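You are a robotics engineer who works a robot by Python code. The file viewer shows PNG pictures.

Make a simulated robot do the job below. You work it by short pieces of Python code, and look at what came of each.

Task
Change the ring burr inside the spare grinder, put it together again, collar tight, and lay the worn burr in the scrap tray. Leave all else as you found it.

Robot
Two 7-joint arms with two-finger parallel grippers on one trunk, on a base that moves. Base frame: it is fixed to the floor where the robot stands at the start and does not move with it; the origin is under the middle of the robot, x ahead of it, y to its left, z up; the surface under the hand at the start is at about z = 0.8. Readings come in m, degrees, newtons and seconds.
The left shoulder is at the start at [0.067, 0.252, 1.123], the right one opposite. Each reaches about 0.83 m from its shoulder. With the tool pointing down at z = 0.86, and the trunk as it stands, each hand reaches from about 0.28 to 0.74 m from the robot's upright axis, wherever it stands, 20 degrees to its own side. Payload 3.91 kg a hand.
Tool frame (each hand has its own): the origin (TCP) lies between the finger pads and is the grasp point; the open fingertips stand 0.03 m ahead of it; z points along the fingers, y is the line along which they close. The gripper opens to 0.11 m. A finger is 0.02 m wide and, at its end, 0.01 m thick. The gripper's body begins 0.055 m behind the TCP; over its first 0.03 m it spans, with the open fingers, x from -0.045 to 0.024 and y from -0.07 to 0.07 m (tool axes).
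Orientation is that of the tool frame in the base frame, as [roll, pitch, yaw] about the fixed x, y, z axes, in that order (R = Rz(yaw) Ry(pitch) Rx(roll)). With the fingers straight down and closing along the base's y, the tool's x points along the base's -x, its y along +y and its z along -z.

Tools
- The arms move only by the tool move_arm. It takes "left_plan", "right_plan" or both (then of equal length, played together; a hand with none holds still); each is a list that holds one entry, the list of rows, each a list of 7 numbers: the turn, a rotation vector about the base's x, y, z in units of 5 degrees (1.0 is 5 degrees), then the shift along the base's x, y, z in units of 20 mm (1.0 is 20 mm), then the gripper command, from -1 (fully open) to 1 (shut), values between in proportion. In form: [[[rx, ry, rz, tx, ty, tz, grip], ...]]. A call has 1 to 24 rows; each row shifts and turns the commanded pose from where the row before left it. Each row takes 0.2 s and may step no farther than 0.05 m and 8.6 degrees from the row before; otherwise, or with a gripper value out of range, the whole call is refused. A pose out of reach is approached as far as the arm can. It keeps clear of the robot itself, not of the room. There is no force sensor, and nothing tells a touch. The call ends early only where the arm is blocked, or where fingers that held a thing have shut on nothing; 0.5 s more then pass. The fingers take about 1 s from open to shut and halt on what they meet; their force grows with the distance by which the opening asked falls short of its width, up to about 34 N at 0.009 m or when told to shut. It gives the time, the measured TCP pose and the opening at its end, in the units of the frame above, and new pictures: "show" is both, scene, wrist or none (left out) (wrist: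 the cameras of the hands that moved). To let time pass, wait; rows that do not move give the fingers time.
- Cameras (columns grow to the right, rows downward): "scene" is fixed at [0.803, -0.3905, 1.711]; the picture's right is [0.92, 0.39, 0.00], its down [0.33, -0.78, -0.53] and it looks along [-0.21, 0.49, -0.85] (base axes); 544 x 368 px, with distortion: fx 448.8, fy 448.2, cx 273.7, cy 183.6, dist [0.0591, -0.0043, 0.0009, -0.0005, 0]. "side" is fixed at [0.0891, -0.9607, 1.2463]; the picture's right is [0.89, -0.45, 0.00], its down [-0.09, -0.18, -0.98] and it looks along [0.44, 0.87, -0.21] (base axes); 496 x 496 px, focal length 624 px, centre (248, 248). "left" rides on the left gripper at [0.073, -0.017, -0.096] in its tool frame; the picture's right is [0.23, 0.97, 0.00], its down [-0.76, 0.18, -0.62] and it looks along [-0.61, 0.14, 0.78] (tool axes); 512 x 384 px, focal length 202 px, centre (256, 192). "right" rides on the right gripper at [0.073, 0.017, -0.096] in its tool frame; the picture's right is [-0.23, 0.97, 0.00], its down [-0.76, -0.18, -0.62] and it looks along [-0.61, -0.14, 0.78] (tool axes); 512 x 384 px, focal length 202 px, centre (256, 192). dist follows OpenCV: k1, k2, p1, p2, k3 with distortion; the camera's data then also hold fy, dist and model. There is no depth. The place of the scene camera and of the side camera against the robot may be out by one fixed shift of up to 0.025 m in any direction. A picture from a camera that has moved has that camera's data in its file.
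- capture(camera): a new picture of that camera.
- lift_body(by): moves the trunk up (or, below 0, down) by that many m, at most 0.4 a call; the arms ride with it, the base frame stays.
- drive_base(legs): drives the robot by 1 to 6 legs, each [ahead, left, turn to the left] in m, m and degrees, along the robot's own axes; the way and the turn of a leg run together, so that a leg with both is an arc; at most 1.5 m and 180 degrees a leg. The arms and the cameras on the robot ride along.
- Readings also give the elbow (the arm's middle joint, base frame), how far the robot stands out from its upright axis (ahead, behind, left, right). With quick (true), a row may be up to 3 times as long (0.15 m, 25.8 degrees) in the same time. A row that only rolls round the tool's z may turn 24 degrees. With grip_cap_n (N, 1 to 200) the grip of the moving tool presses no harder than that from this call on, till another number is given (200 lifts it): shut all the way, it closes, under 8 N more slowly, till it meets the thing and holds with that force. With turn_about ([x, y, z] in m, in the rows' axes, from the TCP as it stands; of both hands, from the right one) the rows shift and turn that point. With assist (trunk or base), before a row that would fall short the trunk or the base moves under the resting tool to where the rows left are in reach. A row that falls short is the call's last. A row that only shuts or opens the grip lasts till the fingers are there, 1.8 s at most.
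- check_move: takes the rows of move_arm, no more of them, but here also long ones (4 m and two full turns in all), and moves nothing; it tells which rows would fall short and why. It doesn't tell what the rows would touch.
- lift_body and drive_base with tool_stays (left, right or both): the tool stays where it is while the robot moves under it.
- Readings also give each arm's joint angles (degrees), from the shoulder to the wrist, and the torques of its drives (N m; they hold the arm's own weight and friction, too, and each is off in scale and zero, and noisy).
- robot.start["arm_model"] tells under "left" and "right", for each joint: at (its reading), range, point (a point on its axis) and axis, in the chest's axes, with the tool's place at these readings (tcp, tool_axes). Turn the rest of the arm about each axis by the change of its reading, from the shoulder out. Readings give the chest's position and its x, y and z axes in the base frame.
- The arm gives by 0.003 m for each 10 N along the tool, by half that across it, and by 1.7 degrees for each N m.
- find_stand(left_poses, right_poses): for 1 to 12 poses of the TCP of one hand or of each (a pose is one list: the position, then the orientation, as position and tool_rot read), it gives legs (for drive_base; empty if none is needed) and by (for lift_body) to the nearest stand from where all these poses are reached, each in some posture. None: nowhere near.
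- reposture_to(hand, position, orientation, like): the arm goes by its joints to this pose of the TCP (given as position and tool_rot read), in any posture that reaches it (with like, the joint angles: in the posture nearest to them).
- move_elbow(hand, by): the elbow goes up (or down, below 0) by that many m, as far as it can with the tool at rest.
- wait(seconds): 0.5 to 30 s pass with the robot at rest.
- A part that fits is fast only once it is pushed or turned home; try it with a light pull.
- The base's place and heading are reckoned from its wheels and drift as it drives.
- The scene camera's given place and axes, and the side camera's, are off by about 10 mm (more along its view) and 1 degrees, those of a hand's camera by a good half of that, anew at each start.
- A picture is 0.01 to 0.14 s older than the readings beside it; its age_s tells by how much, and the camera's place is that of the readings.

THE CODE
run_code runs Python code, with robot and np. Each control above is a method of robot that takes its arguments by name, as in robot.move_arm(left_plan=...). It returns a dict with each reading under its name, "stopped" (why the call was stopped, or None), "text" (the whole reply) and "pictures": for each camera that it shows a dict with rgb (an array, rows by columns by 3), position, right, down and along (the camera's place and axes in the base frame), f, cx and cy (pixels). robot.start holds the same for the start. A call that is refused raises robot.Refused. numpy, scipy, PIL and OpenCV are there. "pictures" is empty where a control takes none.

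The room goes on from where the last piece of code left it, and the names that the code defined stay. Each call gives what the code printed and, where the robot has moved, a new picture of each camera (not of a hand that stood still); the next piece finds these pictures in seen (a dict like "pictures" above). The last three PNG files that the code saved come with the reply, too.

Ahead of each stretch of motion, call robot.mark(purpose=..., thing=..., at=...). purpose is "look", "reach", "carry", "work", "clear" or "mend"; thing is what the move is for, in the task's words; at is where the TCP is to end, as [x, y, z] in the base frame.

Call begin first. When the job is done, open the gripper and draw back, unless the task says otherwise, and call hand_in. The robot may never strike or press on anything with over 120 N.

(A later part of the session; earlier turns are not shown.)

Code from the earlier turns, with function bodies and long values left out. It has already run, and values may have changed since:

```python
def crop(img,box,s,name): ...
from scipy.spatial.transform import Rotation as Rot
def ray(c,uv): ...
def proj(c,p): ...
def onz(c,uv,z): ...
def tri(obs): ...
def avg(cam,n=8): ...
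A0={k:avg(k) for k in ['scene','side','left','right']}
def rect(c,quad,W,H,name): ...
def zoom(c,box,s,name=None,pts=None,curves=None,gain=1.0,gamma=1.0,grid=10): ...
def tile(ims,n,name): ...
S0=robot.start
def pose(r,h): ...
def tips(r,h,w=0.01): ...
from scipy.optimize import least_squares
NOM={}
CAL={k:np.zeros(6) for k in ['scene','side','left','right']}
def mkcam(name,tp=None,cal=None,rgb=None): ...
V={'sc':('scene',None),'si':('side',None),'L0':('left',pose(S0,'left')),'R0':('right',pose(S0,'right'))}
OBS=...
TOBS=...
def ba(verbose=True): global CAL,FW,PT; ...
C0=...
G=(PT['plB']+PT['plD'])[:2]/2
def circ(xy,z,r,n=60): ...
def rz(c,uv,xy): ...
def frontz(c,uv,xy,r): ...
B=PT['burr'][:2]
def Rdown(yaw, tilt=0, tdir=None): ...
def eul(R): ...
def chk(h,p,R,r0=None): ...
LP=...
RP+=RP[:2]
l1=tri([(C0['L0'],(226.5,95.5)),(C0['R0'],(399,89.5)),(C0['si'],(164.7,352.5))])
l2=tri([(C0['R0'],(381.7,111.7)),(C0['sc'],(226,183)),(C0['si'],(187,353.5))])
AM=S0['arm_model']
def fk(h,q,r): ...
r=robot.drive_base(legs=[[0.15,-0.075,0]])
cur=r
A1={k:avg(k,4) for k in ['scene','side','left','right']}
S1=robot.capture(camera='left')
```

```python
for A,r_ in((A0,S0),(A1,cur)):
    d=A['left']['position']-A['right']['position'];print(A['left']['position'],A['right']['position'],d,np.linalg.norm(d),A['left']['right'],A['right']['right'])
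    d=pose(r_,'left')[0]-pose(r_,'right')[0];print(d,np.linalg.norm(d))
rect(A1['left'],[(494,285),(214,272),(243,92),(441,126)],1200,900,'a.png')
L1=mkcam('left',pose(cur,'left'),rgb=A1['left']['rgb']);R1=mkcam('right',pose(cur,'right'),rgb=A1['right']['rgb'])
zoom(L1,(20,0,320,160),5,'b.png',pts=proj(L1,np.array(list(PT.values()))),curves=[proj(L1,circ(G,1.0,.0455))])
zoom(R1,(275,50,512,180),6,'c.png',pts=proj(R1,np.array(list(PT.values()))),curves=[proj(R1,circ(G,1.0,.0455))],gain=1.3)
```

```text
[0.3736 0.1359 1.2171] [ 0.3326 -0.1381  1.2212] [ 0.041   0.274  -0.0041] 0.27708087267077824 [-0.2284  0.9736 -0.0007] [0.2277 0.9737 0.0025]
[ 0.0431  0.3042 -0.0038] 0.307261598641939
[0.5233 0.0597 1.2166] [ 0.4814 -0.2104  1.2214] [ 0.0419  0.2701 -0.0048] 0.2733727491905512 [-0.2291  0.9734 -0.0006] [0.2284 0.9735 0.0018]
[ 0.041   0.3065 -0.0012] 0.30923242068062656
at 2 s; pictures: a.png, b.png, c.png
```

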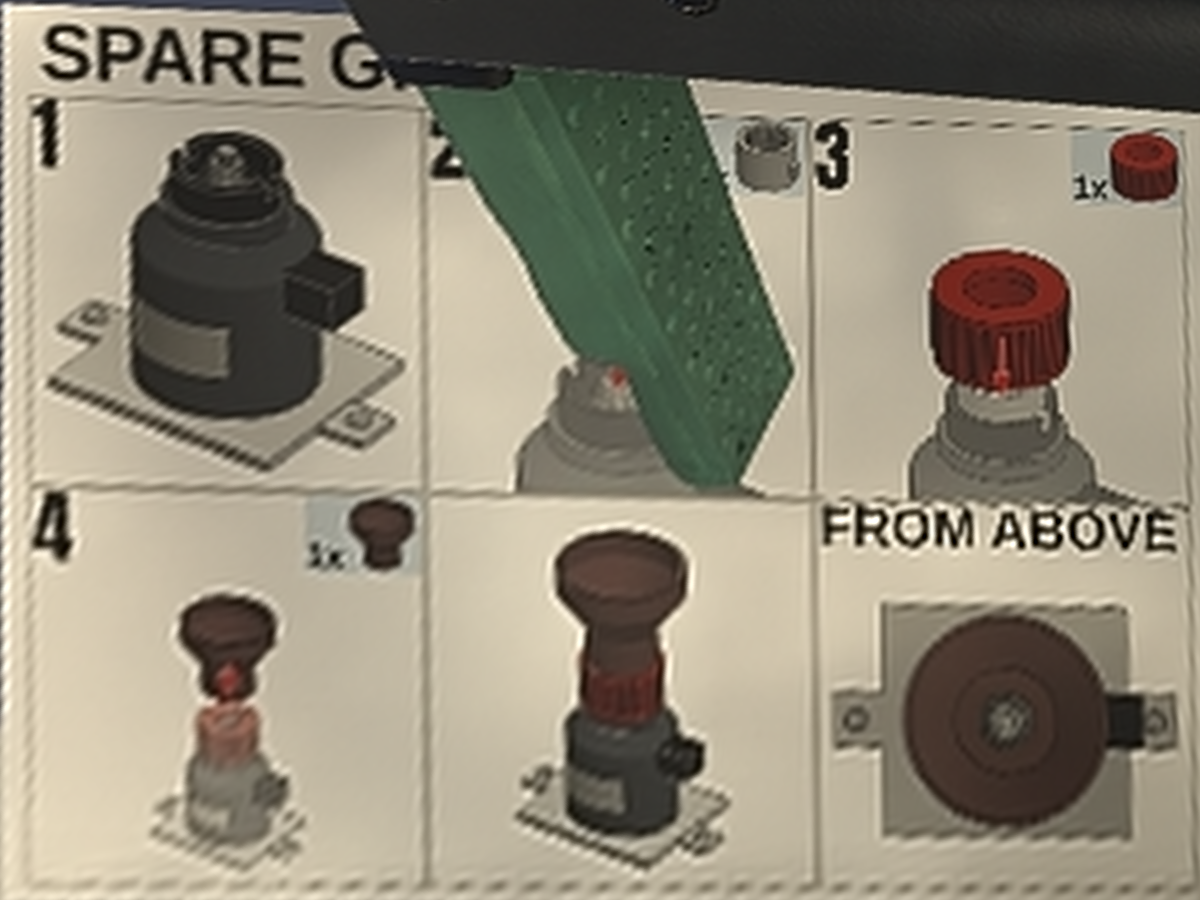

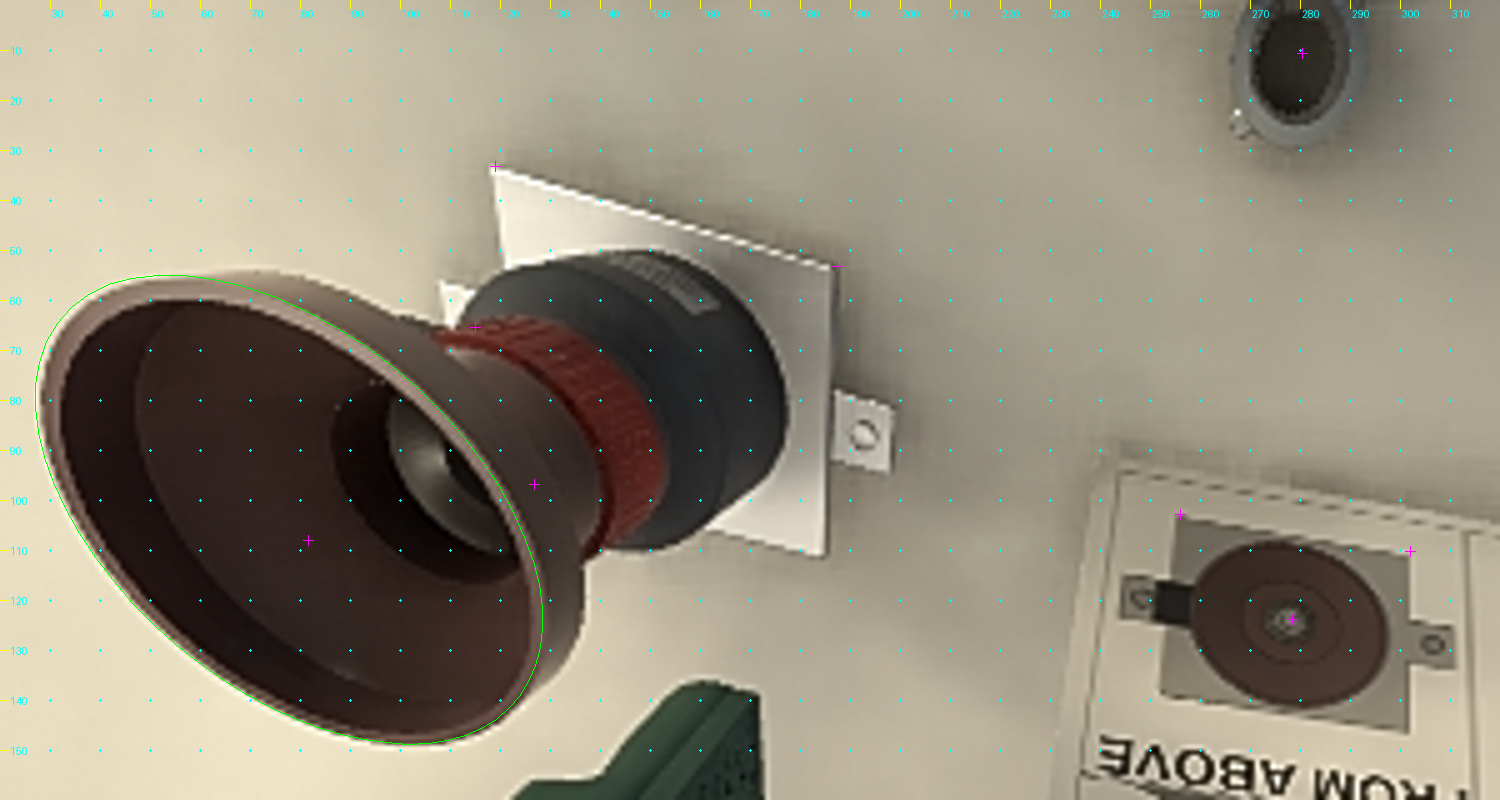

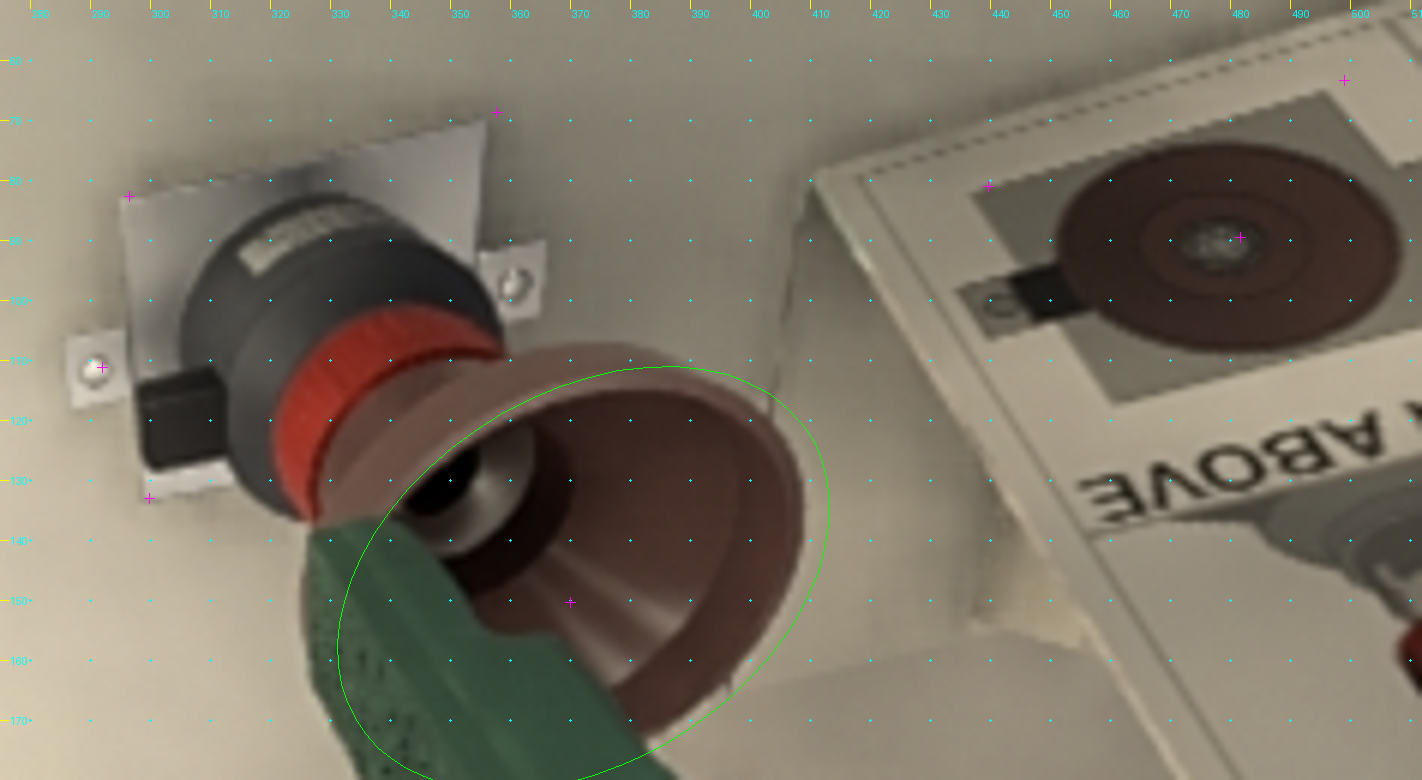

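```python
def tp_of(r,c,h):
    p,R=pose(r,h)
    Rc=Rot.from_matrix(np.stack([c['right'],c['down'],c['along']],1)).as_matrix()@NOM[h][1].T
    R=Rot.from_matrix([R,Rc]).mean().as_matrix()
    return (p+c['position']-R@NOM[h][0])/2,R
V['L0']=('left',tp_of(S0,A0['left'],'left'));V['R0']=('right',tp_of(S0,A0['right'],'right'))
V['L1']=('left',tp_of(cur,A1['left'],'left'));V['R1']=('right',tp_of(cur,A1['right'],'right'))
def add(v,d):
    for n,uv in d.items(): OBS.setdefault(n,{})[v]=uv
add('L1',{'plA':(118.4,33.3),'plD':(186.8,53.3),'plC':(185,111.2),'scrL':(192.7,86.8),'bctr':(277.7,124.2),'bq2':(255,103.2),'bq1':(301.8,110.7),'bq3':(252,138.6),'bq4':(301.6,146.4)})
add('R1',{'plA':(295,83.2),'plD':(356,70),'plB':(298.7,133),'scrR':(290.7,111.6),'scrL':(360.6,97.2),'bctr':(478.5,90.8),'bq2':(437,82.3),'bq1':(496,65.2),'bq3':(461,117.5)})
add('sc',{'plC':(270.8,255.3)});add('R0',{'scrL':(323.8,169.4)});add('si',{'bq4':(235.7,288.8),'bq3':(258,299.5)});add('L0',{'bq3':(203,197.6)})
TV=['L0']*4+['R0']*4+['L0']*3+['R0']*3
TOBS=[(t[0],tv)+t[2:] for t,tv in zip(TOBS,TV)]
SAMEZ=[['plA','plB','plD','plC'],['scrL','scrR'],['bq1','bq2'],['bq3','bq4']]
VS={}
def ba(verbose=True):
    global CAL,PT,FW,TP
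    names=list(OBS); cams=list(CAL); hv=[v for v in V if V[v][1] is not None]; n0=26+3*len(names)
    x0=np.concatenate([CAL[k] for k in cams]+[[0.01,0.03]]+[tri([(mkcam(*V[v]),uv) for v,uv in OBS[n].items()])[0] for n in names]+[np.zeros(6*len(hv))])
    def res(x,det=False):
        cal={k:x[6*i:6*i+6] for i,k in enumerate(cams)}
        r=[];D={};tp={v:None for v in V}
        for i,v in enumerate(hv):
            d=x[n0+6*i:n0+6*i+6]; tp[v]=(V[v][1][0]+d[:3],Rot.from_rotvec(d[3:]).as_matrix()@V[v][1][1]); r+=list(d[:3]/VS.get(v,0.001))+list(d[3:]/np.radians(0.1))
        C={v:mkcam(V[v][0],tp[v],cal=cal) for v in V}
        pts={n:x[26+3*i:29+3*i] for i,n in enumerate(names)}
        for n in names:
            for v,uv in OBS[n].items():
                e=proj(C[v],pts[n])[0]-uv; r+=list(e/0.35);D[n,v]=e
        for i,(v,tv,(sx,sy),o,uv) in enumerate(TOBS):
            p,R=tp[tv]
            e=proj(C[v],p+R@np.array([sx*x[24],sy*o/2,x[25]]))[0]-uv;r+=list(e/0.6);D['t%d'%i,v]=e
        for k in cams:
            f=k in('scene','side')
            r+=list(cal[k][:3]/(0.018 if f else 0.005))+list(cal[k][3:]/np.radians(1 if f else .6))
        r+=[(x[24]-0.01)/0.001,(x[25]-0.03)/0.001]
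        for g in SAMEZ:
            for n in g[1:]: r.append((pts[n][2]-pts[g[0]][2])/0.0003)
        r.append((pts['plA'][2]-0.004-pts['tabC'][2])/0.002)
        return (cal,pts,D,tp) if det else np.array(r)
    s=least_squares(res,x0,loss='soft_l1',f_scale=2,x_scale=0.01)
    CAL,PT,D,TP=res(s.x,True);FW=s.x[24:26]
    if verbose:
        for k in cams: print(k,CAL[k][:3]*1000,np.degrees(CAL[k][3:]))
        print(FW,'cost',s.cost)
        for n in names: print(n,PT[n])
        for v in hv: print(v,TP[v][0],(TP[v][0]-V[v][1][0])*1000)
        print({k:np.round(e,1).tolist() for k,e in D.items() if np.abs(e).max()>0.8})
ba()
G=np.mean([PT[k] for k in('plA','plB','plC','plD')],0)[:2];print(G,(PT['scrL']+PT['scrR'])/2);B=PT['burr'][:2]
CMD={'left':[TP['L1'][0].copy(),Rdown(0),-1.],'right':[TP['R1'][0].copy(),Rdown(0),-1.]}
LOG=[]
from scipy.interpolate import PchipInterpolator
def yawof(R): return np.degrees(np.arctan2(-R[0,1],R[1,1]))
def rows_from(h,poses):
    p,R,g=CMD[h];rows=[]
    for p2,R2,g2 in poses:
        rows.append([float(v) for v in list(np.degrees(Rot.from_matrix(R2@R.T).as_rotvec())/5)+list((np.array(p2)-p)/0.02)+[g2]]);p,R=np.array(p2,float),R2
    return rows
def path(h,wps,y0=None):
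    # wps: (row index, pos, yaw, grip); smooth monotone spline through them
    p,R,g=CMD[h]
    y0=yawof(R) if y0 is None else y0
    T=[0]+[w[0] for w in wps];X=[np.r_[p,y0,g]]+[np.r_[w[1],w[2],w[3]] for w in wps]
    f=PchipInterpolator(T,np.array(X))
    return [(x[:3],Rdown(x[3]),float(np.clip(x[4],-1,1))) for x in f(np.arange(1,T[-1]+1))]
def go(left=None,right=None,check=False,**kw):
    global cur
    a={h+'_plan':[rows_from(h,ps)] for h,ps in(('left',left),('right',right)) if ps}
    if check: print(robot.check_move(**a)['text']);return
    r=robot.move_arm(**a,**kw);cur=r
    for h,ps in(('left',left),('right',right)):
        if ps:
            CMD[h]=[np.array(ps[-1][0],float),ps[-1][1],ps[-1][2]]
            p,R=pose(r,h);LOG.append((h,CMD[h][0].copy(),CMD[h][1].copy(),{k:v for k,v in r.items() if k!='pictures'}))
            print(h,'t',r['time_s'],'pos',p,'err mm',np.round((p-CMD[h][0])*1000,1),'rot err',np.round(np.degrees(Rot.from_matrix(R@CMD[h][1].T).as_rotvec()),1),'open',r[h+'_opening'],'\n  q',r[h+'_joint angles'],'tau',r[h+'_joint torques'],'chest',r['chest position'])
    if r['stopped']: print('STOPPED',r['stopped'],r['text'])
    return r
def gcmd(w): return 1-2*w/0.1103
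pr=path('right',[(4,[G[0]-0.004,G[1]-0.008,1.075],0,-1),(6,[G[0],G[1],1.045],0,-1)])
go(right=pr,check=True)
```

```text
scene [16.6674 -4.5406  2.621 ] [-0.4127 -0.2549 -0.9649]
side [16.1836 13.1015 -2.7217] [-0.1807 -0.4576 -0.0964]
left [0.5463 2.4629 2.2333] [-0.1758  0.3355  0.5572]
right [-0.7026  6.0439  1.6596] [0.1807 0.1767 0.0123]
[0.0095 0.0298] cost 19.403309206802756
burr [0.4903 0.0923 0.8264]
plA [ 0.5714 -0.1518  0.8022]
plB [ 0.6691 -0.1549  0.8022]
plD [ 0.5744 -0.0439  0.8021]
scrR [ 0.6198 -0.1661  0.8036]
tabC [0.4402 0.5436 0.799 ]
bctr [0.6376 0.1302 0.8596]
bq1 [0.6147 0.1729 0.8253]
bq2 [0.6207 0.0854 0.8254]
bBL [0.5851 0.4722 0.8012]
hop [ 0.6219 -0.0998  0.9971]
plC [ 0.6722 -0.0463  0.8021]
scrL [ 0.6235 -0.0324  0.8036]
bq3 [0.6599 0.0882 0.8936]
bq4 [0.6546 0.175  0.8936]
L0 [0.4466 0.1504 1.1214] [-0.0476 -1.0857 -0.0612]
R0 [ 0.4048 -0.155   1.125 ] [ 0.1877 -0.3462 -0.3993]
L1 [0.5956 0.0776 1.1223] [-0.3424  0.7417  0.3457]
R1 [ 0.5546 -0.2279  1.1251] [0.1061 0.6012 0.1127]
{}
[ 0.6218 -0.0992] [ 0.6216 -0.0993  0.8036]
every row is in reach
at 2 s; pictures: scene, side
```

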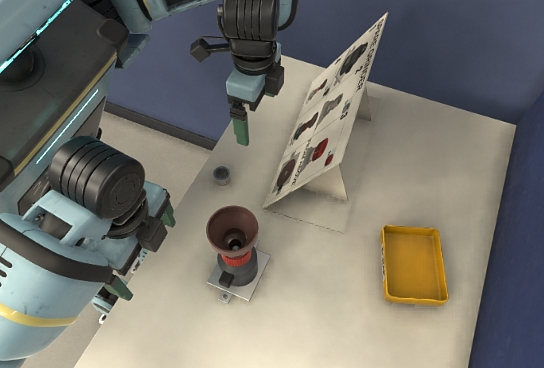

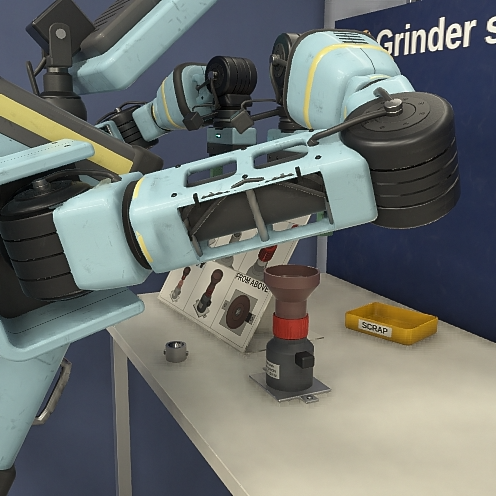

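```python
robot.mark(purpose="reach",thing="hopper of the spare grinder",at=[float(G[0]),float(G[1]),0.992])
r=go(right=pr)
def snap(cams=('scene','side','left','right'),n=4):
    o={}
    for k in cams:
        a=avg(k,n)
        if k in('left','right'):
            tp=tp_of(cur,a,k); o[k]=mkcam(k,tp,rgb=a['rgb']); o[k]['tp']=tp
        else: o[k]=mkcam(k,rgb=a['rgb'])
    return o
A2=snap()
hopc=[circ(G,0.998,.0455),circ(G,0.98,.0455)]
def tipsc(h,o,tp=None):
    p,R=tp or CMD[h][:2]
    return np.array([p+R@np.array([a*.0095,b*o/2,0.03]) for b in(-1,1) for a in (1,-1)])
def ov(c,box,s,name=None,cs=(),pts=None,**k): return zoom(c,box,s,name,curves=[proj(c,x) for x in cs],pts=None if pts is None else proj(c,pts),**k)
ov(A2['right'],(120,0,400,200),4,'a.png',hopc,np.array(list(PT.values())),gain=1.3)
tile([ov(A2['side'],(240,200,350,350),5,None,hopc,tipsc('right',.11)),ov(A2['left'],(0,30,200,220),4,None,hopc,tipsc('right',.11))],2,'b.png')
print(A2['right']['tp'][0])
```

```text
Traceback (most recent call last):
  File "code13", line 3, in <module>
    r=go(right=pr)
  File "code12", line 73, in go
    r=robot.move_arm(**a,**kw);cur=r
Refused: row 1 steps farther than a row can; nothing moved
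at 2 s; pictures: scene, side
```

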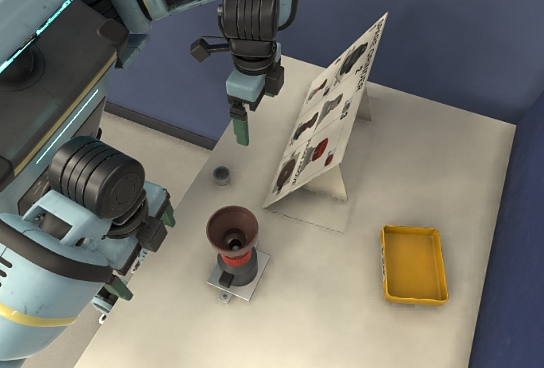

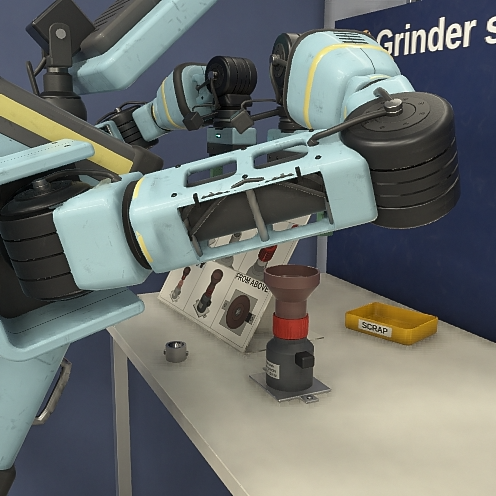

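```python
def path(h,wps,y0=None):
    p,R,g=CMD[h]
    y0=yawof(R) if y0 is None else y0
    T=[-1,0]+[w[0] for w in wps];X=[np.r_[p,y0,g]]*2+[np.r_[w[1],w[2],w[3]] for w in wps]
    f=PchipInterpolator(T+[T[-1]+1],np.array(X+[X[-1]]))
    out=[(x[:3],Rdown(x[3]),float(np.clip(x[4],-1,1))) for x in f(np.arange(1,T[-1]+1))]
    rw=np.array(rows_from(h,out)); a,b=np.linalg.norm(rw[:,3:6],axis=1).max()*0.02,np.linalg.norm(rw[:,:3],axis=1).max()*5
    if a>0.05 or b>8.6: print('WARNING step',h,a,b)
    return out
pr=path('right',[(6,[G[0]-0.002,G[1]-0.004,1.062],0,-1),(8,[G[0],G[1],1.042],0,-1)])
r=go(right=pr)
def snap(cams=('scene','side','left','right'),n=4):
    o={}
    for k in cams:
        a=avg(k,n)
        if k in('left','right'):
            tp=tp_of(cur,a,k); o[k]=mkcam(k,tp,rgb=a['rgb']); o[k]['tp']=tp
        else: o[k]=mkcam(k,rgb=a['rgb'])
    return o
A2=snap()
hopc=[circ(G,0.998,.0455),circ(G,0.98,.0455)]
def tipsc(h,o,tp=None):
    p,R=tp or CMD[h][:2]
    return np.array([p+R@np.array([a*.0095,b*o/2,0.03]) for b in(-1,1) for a in (1,-1)])
def ov(c,box,s,name=None,cs=(),pts=None,**k): return zoom(c,box,s,name,curves=[proj(c,x) for x in cs],pts=None if pts is None else proj(c,pts),**k)
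ov(A2['right'],(120,0,400,200),4,'a.png',hopc,np.array(list(PT.values())),gain=1.3)
tile([ov(A2['side'],(240,200,350,350),5,None,hopc,tipsc('right',.11)),ov(A2['left'],(0,30,200,220),4,None,hopc,tipsc('right',.11))],2,'b.png')
print(A2['right']['tp'][0])
```

```text
right t 4.0 pos [ 0.622  -0.1012  1.0418] err mm [ 0.2 -2.  -0.2] rot err [ 0.  -0.1 -0. ] open 0.1102 
  q [131.4, 16.9, -88.0, 95.1, -76.6, 94.6, -100.9] tau [17.72, 0.63, 8.35, -2.74, -0.1, -0.09, -0.28] chest [0.1997, -0.0756, 1.1325]
[ 0.6231 -0.1014  1.042 ]
at 4 s; pictures: scene, right, side, a.png, b.png
```

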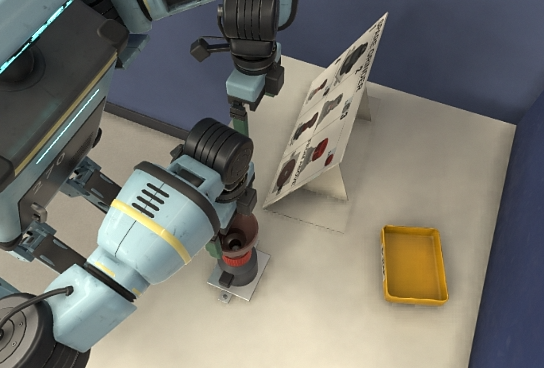

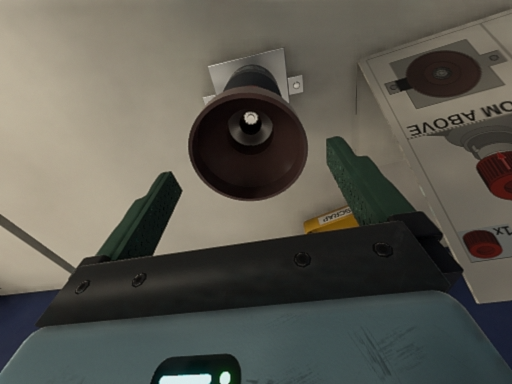

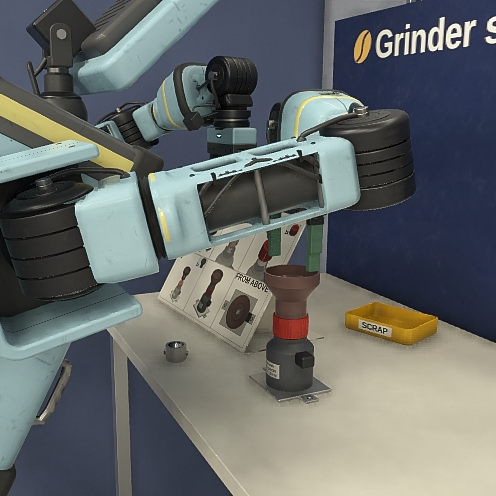

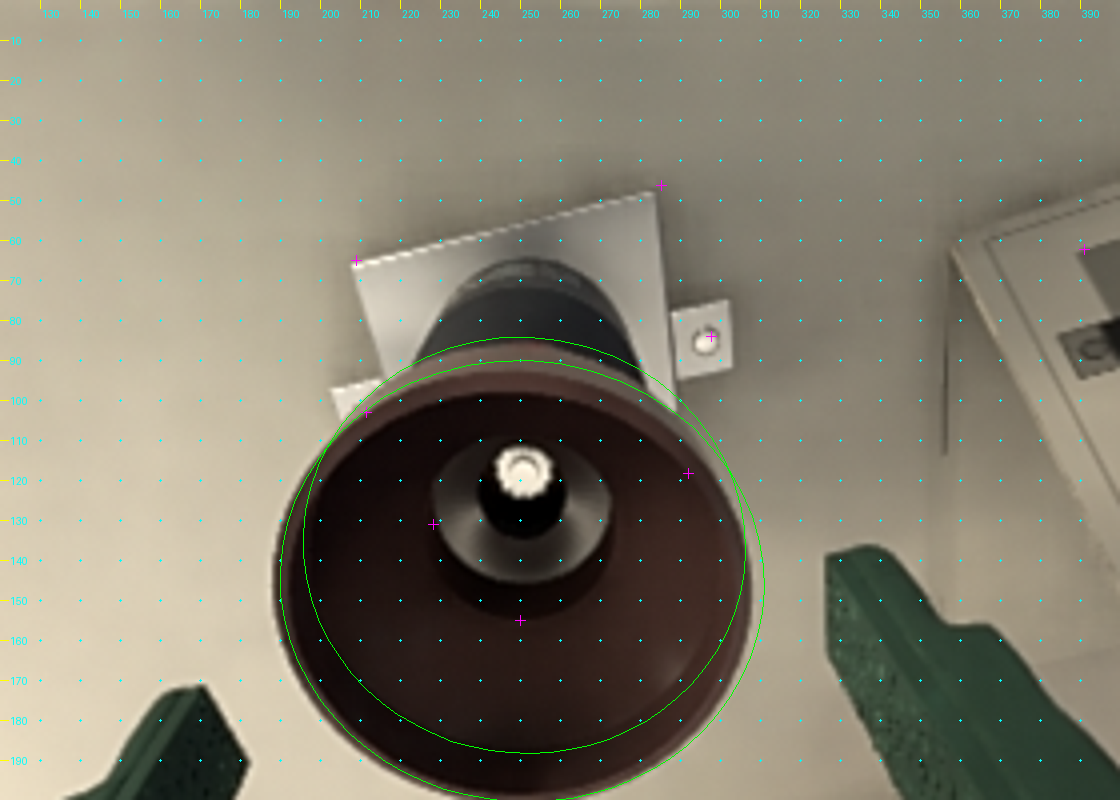

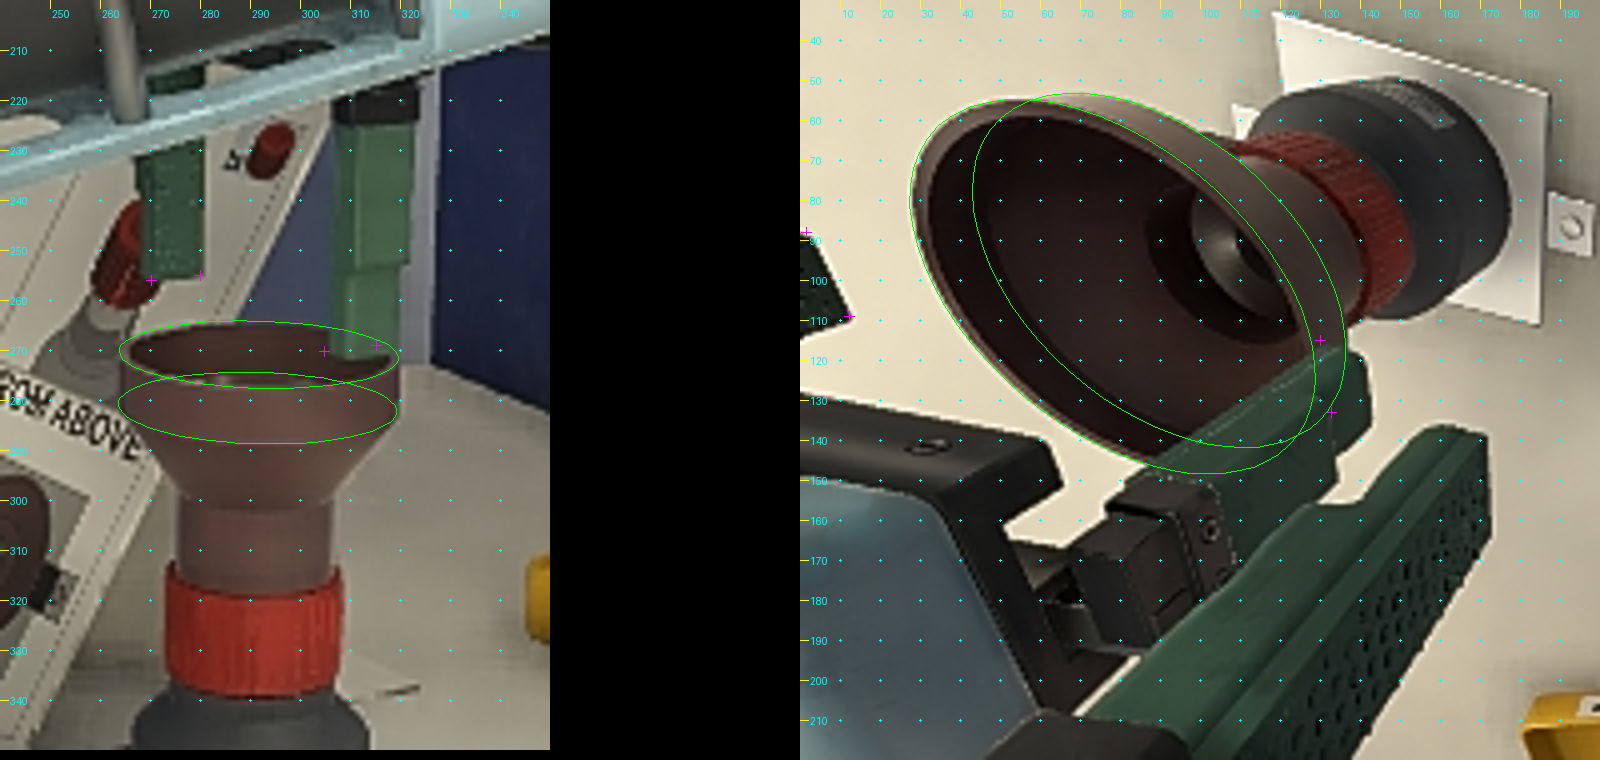

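```python
from scipy.ndimage import map_coordinates,gaussian_filter
def edges(c,xy,z,r,angs=None,w=4,thr=4):
    angs=np.radians(np.arange(0,360,6) if angs is None else np.array(angs))
    P3=lambda rr,a:np.stack([xy[0]+rr*np.cos(a),xy[1]+rr*np.sin(a),np.full(len(a),z)],1)
    u=proj(c,P3(r,angs));t=proj(c,P3(r,angs+.01))-u;t/=np.linalg.norm(t,axis=1)[:,None];n=np.stack([t[:,1],-t[:,0]],1)
    img=gaussian_filter(c['rgb'].astype(float),(.6,.6,0));s=np.arange(-w,w+.01,.1);out=[]
    for a,b in zip(u,n):
        q=a+s[:,None]*b-0.5
        f=lambda q:np.stack([map_coordinates(img[...,k],[q[:,1],q[:,0]],order=1,mode='nearest') for k in range(3)],1)
        g=np.linalg.norm(f(q+.6*b)-f(q-.6*b),axis=1);i=g.argmax()
        if g[i]>thr and 0<i<len(s)-1: out.append(a+s[i]*b)
    return np.array(out)
def fitc(c,uv,z=None,r=None,z0=0.9):
    def un(x): return (x[2] if z is None else z),(x[-1] if r is None else r)
    rs=[ray(c,q) for q in uv];o=rs[0][0];D=np.array([d for _,d in rs])
    def res(x):
        zz,rr=un(x);p=o+D*((zz-o[2])/D[:,2])[:,None];return np.linalg.norm(p[:,:2]-x[:2],axis=1)-rr
    p=(o+D*(((z or z0)-o[2])/D[:,2])[:,None]).mean(0)
    s=least_squares(res,list(p[:2])+([z0] if z is None else [])+([0.03] if r is None else []),loss='cauchy',f_scale=0.0004,x_scale=.01)
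    return np.r_[s.x[:2],un(s.x)],round(float(np.median(np.abs(s.fun)))*1000,2)
def camcmd(h,A): return mkcam(h,tuple(CMD[h][:2]),rgb=A[h]['rgb'])
c=camcmd('right',A2)
e=edges(c,G,.998,.0455,np.arange(-120,121,5));print(fitc(c,e,z=.998),fitc(c,e,r=.045),G)
print(proj(c,np.array([PT['plA'],PT['plD'],PT['scrL']])))
c=mkcam('left',TP['L1'],rgb=A1['left']['rgb']);e=edges(c,G,.998,.0455,w=2);print(fitc(c,e,z=.998),fitc(c,e,r=.045))
c=mkcam('scene',rgb=A1['scene']['rgb']);e=edges(c,G,.998,.0455,np.arange(30,210,5),w=2);print(fitc(c,e,z=.998))
```

```text
(array([ 0.621 , -0.0991,  0.998 ,  0.0453]), 0.11) (array([ 0.6206, -0.0989,  0.9988,  0.045 ]), 0.11) [ 0.6218 -0.0992]
[[207.9387  66.9327]
 [283.854   48.3685]
 [296.3698  85.748 ]]
(array([ 0.6219, -0.0983,  0.998 ,  0.0457]), 0.15) (array([ 0.6203, -0.0958,  1.0013,  0.045 ]), 0.15)
(array([ 0.6223, -0.1001,  0.998 ,  0.0456]), 0.35)
at 4 s; pictures: none, as the robot has not moved
```

```python
HP=np.array([G[0]-0.0005,G[1],0.992])
r=go(right=path('right',[(4,HP,0,-1)])+[(HP,Rdown(0),1.0)])
A3=snap(('side','right','left'))
robot.mark(purpose="work",thing="hopper: pull it off the collar",at=[float(G[0]),float(G[1]),1.05])
r=go(right=path('right',[(5,HP+[0,0,0.014],0,1)]))
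A4=snap(('side','right','left'))
tile([ov(A['side'],(240,230,350,360),5,None,hopc) for A in(A3,A4)]+[ov(A['left'],(20,30,200,200),3,None,hopc) for A in(A3,A4)],2,'a.png')
```

```text
right t 6.2 pos [ 0.6212 -0.1001  0.9911] err mm [-0.1 -0.9 -0.9] rot err [ 0.  -0.1  0.1] open 0.09 
  q [127.3, 17.5, -91.6, 97.7, -81.0, 89.9, -99.8] tau [18.08, -0.14, 8.22, -2.59, -0.13, 0.17, -0.22] chest [0.1983, -0.0758, 1.1334]
right t 7.7 pos [ 0.6205 -0.1003  1.0043] err mm [-0.8 -1.1 -1.7] rot err [ 0.1 -0.1  0.1] open 0.0899 
  q [128.3, 17.5, -90.6, 97.4, -79.8, 91.1, -99.9] tau [17.99, 0.45, 8.75, -2.14, -0.14, -0.11, -0.23] chest [0.1984, -0.0758, 1.1334]
at 8 s; pictures: scene, right, side, a.png
```

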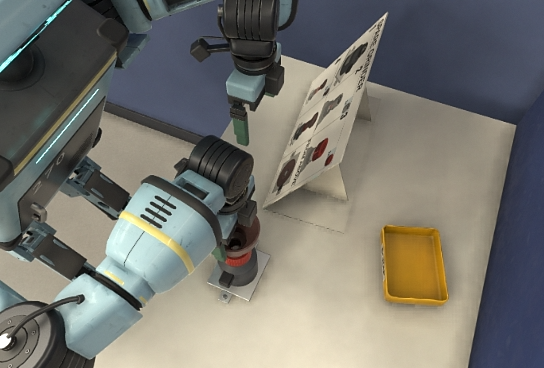

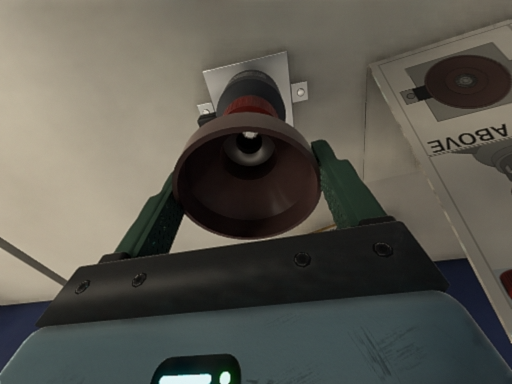

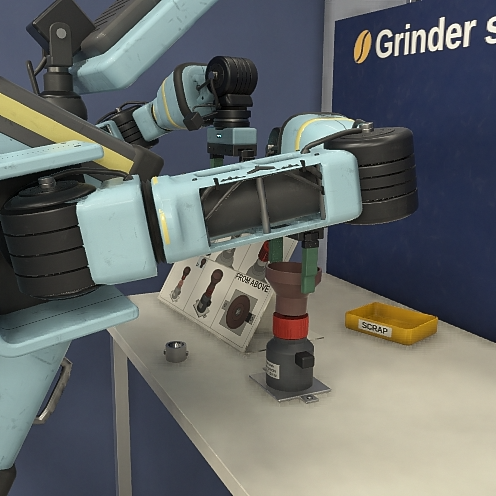

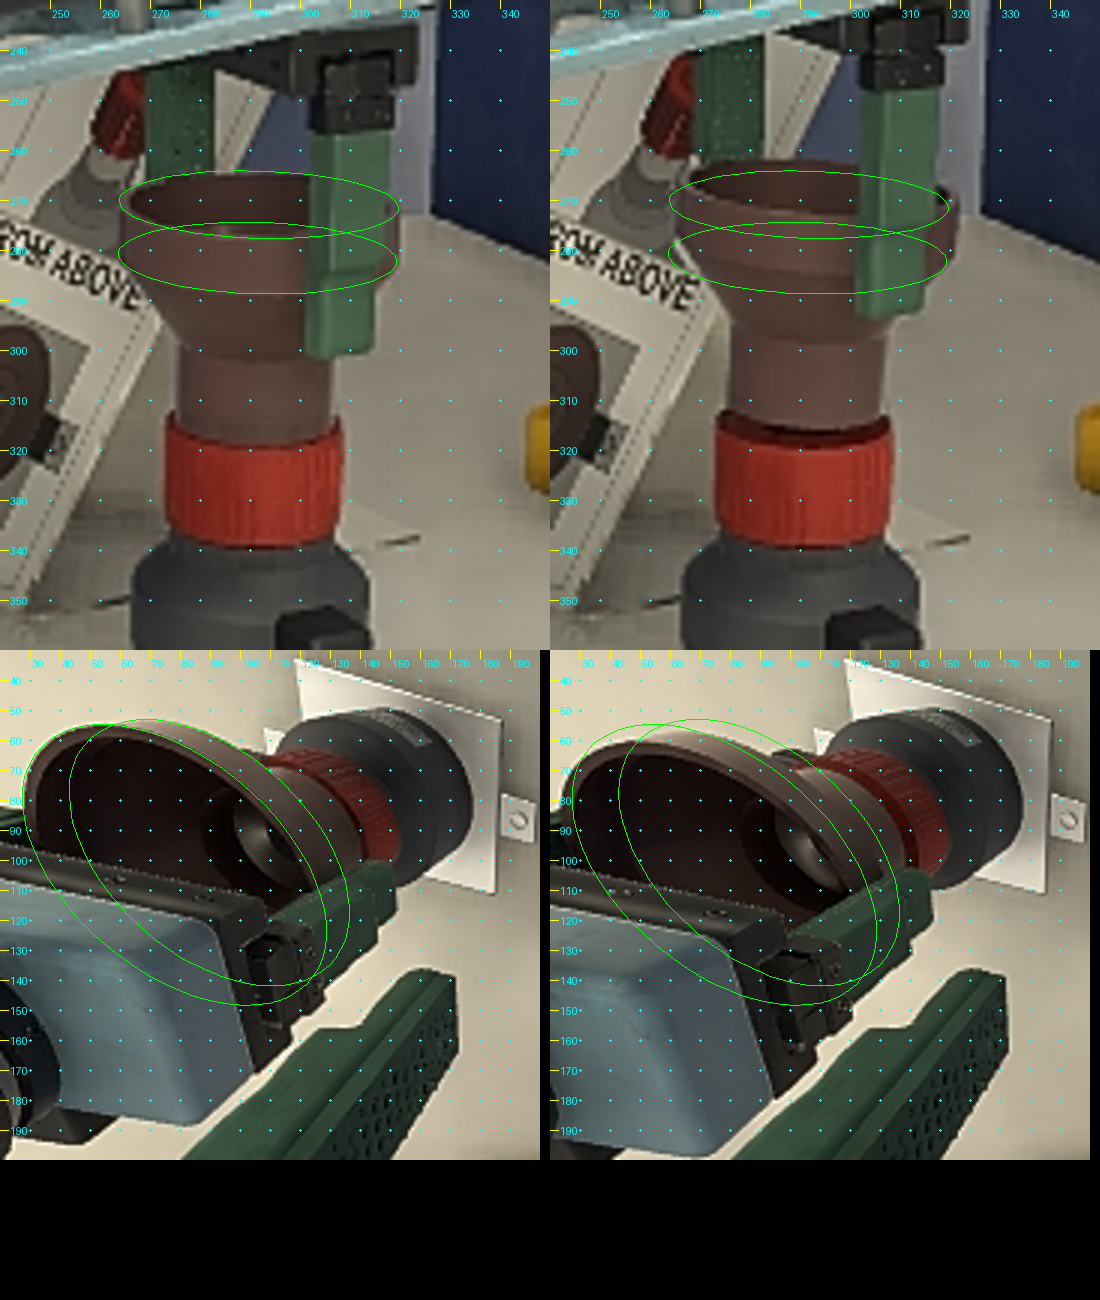

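```python
def circ3(p,ax,r,dz=0,angs=None):
    ax=np.array(ax)/np.linalg.norm(ax);u=np.array([1,0,0.])-ax*ax[0];u/=np.linalg.norm(u);v=np.cross(ax,u)
    t=np.linspace(0,2*np.pi,60) if angs is None else np.radians(angs)
    return p+dz*ax+r*(np.cos(t)[:,None]*u+np.sin(t)[:,None]*v)
c3=mkcam('right',(HP,Rdown(0)),rgb=A3['right']['rgb']);c4=camcmd('right',A4)
tile([ov(c3,(150,70,350,270),4,None,hopc,gain=2),ov(c4,(150,70,350,270),4,None,[x+[0.003,0,0.005] for x in hopc],gain=2)],2,'a.png')
tile([zoom(A['side'],(255,250,330,345),9) for A in(A3,A4)],2,'b.png')
for L in LOG: print(fk('right',L[3]['right_joint angles'],cur)[0],L[1])
```

```text
[ 0.6212 -0.1002  1.0434] [ 0.6218 -0.0992  1.042 ]
[ 0.6207 -0.1004  0.9913] [ 0.6213 -0.0992  0.992 ]
[ 0.6198 -0.1007  1.0045] [ 0.6213 -0.0992  1.006 ]
at 8 s; pictures: a.png, b.png
```

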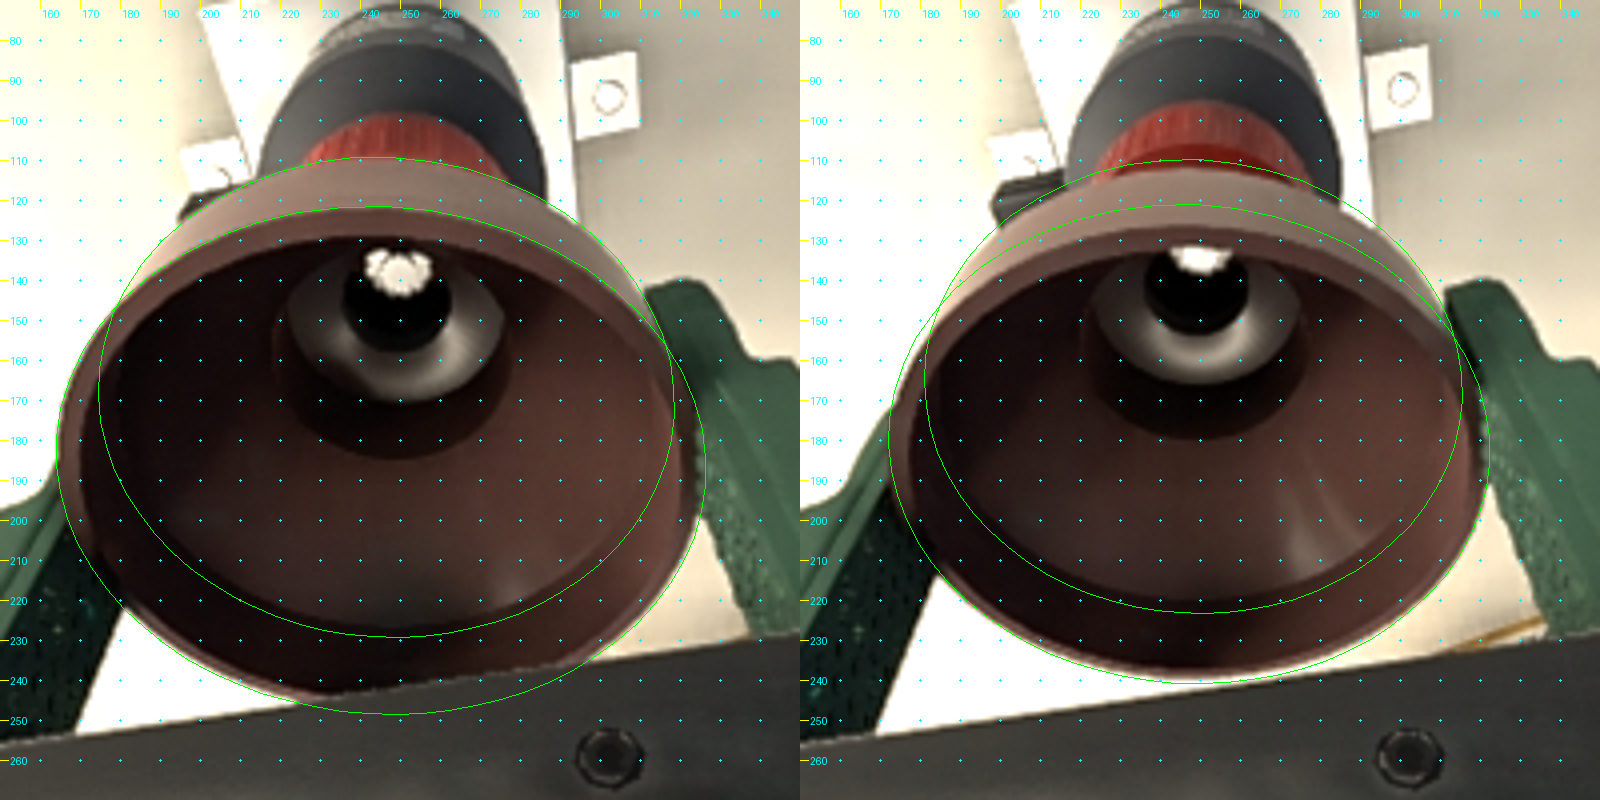

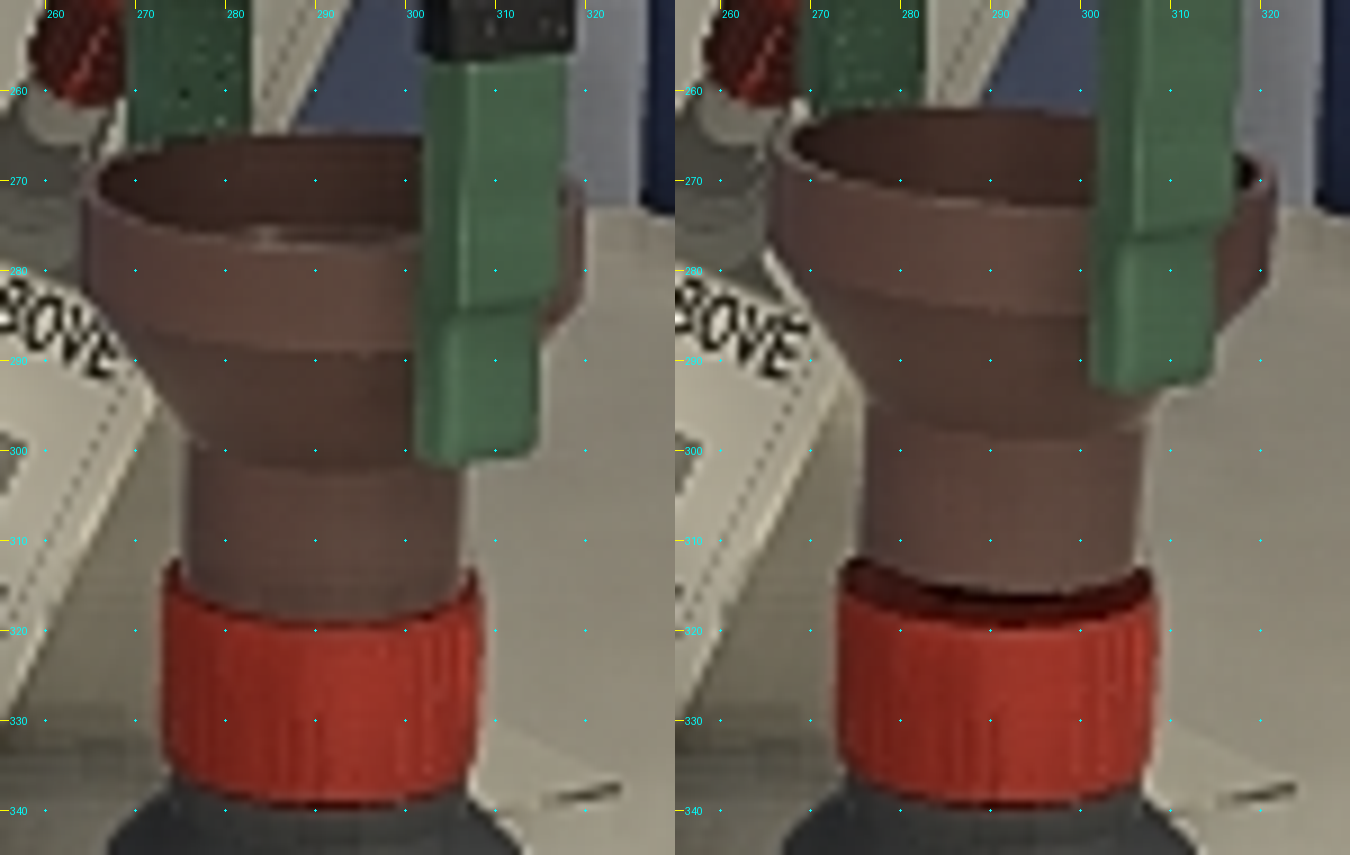

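```python
def edges3(c,P3,P3b,w=2.5,thr=4):
    u=proj(c,P3);t=proj(c,P3b)-u;t/=np.linalg.norm(t,axis=1)[:,None];n=np.stack([t[:,1],-t[:,0]],1)
    img=gaussian_filter(c['rgb'].astype(float),(.5,.5,0));s=np.arange(-w,w+.01,.1);out=[];idx=[]
    for j,(a,b) in enumerate(zip(u,n)):
        q=a+s[:,None]*b-0.5
        f=lambda q:np.stack([map_coordinates(img[...,k],[q[:,1],q[:,0]],order=1,mode='nearest') for k in range(3)],1)
        g=np.linalg.norm(f(q+.6*b)-f(q-.6*b),axis=1);i=g.argmax()
        if g[i]>thr and 0<i<len(s)-1: out.append(a+s[i]*b);idx.append(j)
    return np.array(out),n[idx],idx
def fitpose(feats,x0,ws=(3,2,1.5),tiltsig=10.):
    # feats: (camera, r, dz, angles); x = centre xyz, tilt toward x, y (rad)
    x=np.array(x0,float)
    f=lambda x,r,dz,a:circ3(x[:3],[x[3],x[4],1],r,dz,a)
    for w in ws:
        E=[edges3(c,f(x,r,dz,a),f(x,r,dz,np.array(a)+.5),w) for c,r,dz,a in feats]
        def res(x): return np.concatenate([((proj(c,f(x,r,dz,a))[i]-e)*n).sum(1) for (c,r,dz,a),(e,n,i) in zip(feats,E) if len(i)]+[x[3:]/np.radians(tiltsig)])
        s=least_squares(res,x,loss='cauchy',f_scale=.4,x_scale=.01);x=s.x
    print('centre',x[:3],'tilt',np.degrees(x[3:]),'med res',round(float(np.median(np.abs(s.fun))),2));return x
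cl=lambda A:mkcam('left',TP['L1'],rgb=A['left']['rgb'])
ar=np.arange
def hopfeat(c): return [(c,.0453,0,ar(-110,110,5)),(c,.0423,0,ar(100,260,5)),(c,.0453,-.018,ar(135,225,5))]
h3=fitpose(hopfeat(c3),[G[0],G[1],.998,0,0])
h4=fitpose(hopfeat(c4),[G[0]+.003,G[1],1.003,.045,0])
h4b=fitpose(hopfeat(c4)+[(cl(A4),.0423,0,ar(100,220,5)),(A4['side'],.0453,0,ar(40,150,5)),(A4['side'],.0423,0,ar(160,250,5))],h4)
tile([ov(c,(150,70,350,270),4,None,[circ3(x[:3],[x[3],x[4],1],r,dz) for r,dz in((.0453,0),(.0423,0),(.0453,-.018))],gain=2) for c,x in((c3,h3),(c4,h4b))],2,'a.png')
```

```text
centre [ 0.6218 -0.0994  0.9979] tilt [ 0.4429 -0.1331] med res 0.13
centre [ 0.6258 -0.0993  1.004 ] tilt [3.3816 0.2113] med res 0.18
centre [ 0.6259 -0.0994  1.0035] tilt [2.9045 0.47  ] med res 0.31
at 8 s; pictures: a.png
```

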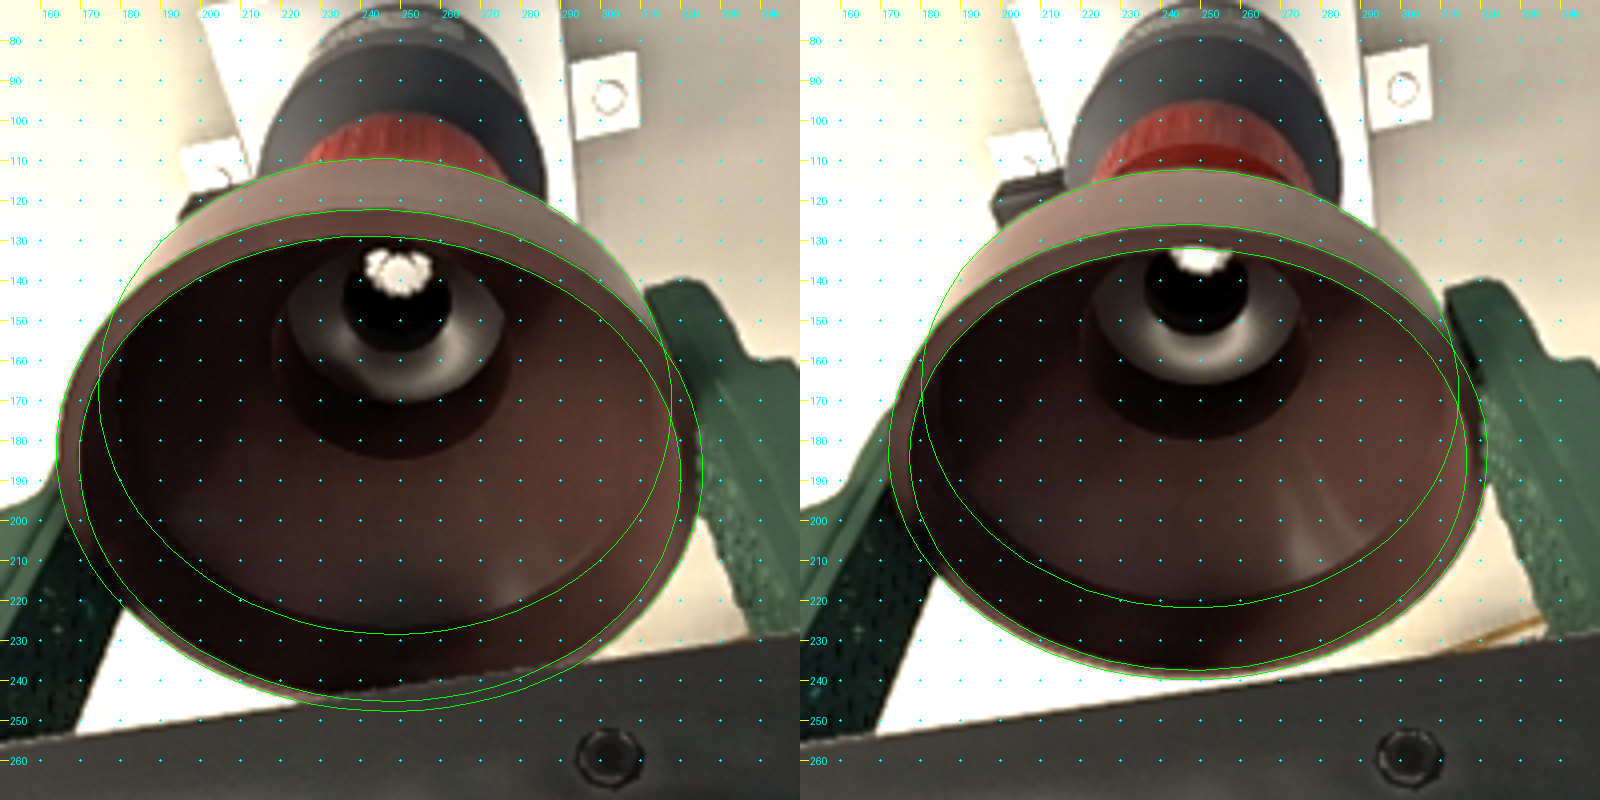

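```python
def smooth(n): t=np.arange(1,n+1)/n; return t*t*(3-2*t)
piv=np.r_[G,0.924];p0=CMD['right'][0].copy()
ps=[]
for a,dz in zip([.35,.8,1,1,1,1],[.0005,.002,.006,.012,.018,.022]):
    Rr=Rot.from_euler('y',-2.8*a,degrees=True).as_matrix();ps.append((piv+Rr@(p0-piv)+[0,0,dz],Rr@Rdown(0),1.))
r=go(right=ps)
A5=snap(('side','right','left'));c5=camcmd('right',A5)
h5=fitpose(hopfeat(c5),[G[0],G[1],1.026,0,0])
tile([ov(c,(150,70,350,270),4,None,[circ3(x[:3],[x[3],x[4],1],r,dz) for r,dz in((.0453,0),(.0423,0),(.0453,-.018))],gain=2) for c,x in((c5,h5),)]+[zoom(A5['side'],(245,230,345,345),7)],2,'a.png')
```

```text
right t 9.3 pos [ 0.6175 -0.0992  1.0271] err mm [ 0.2  0.  -0.8] rot err [0.3 0.  0.2] open 0.0899 
  q [130.6, 17.8, -89.2, 98.9, -80.0, 92.0, -98.5] tau [17.88, -0.14, 8.8, -3.02, -0.11, 0.02, -0.29] chest [0.1983, -0.0759, 1.1334]
centre [ 0.6218 -0.0993  1.0261] tilt [0.5743 0.1808] med res 0.2
at 9 s; pictures: scene, right, side, a.png
```

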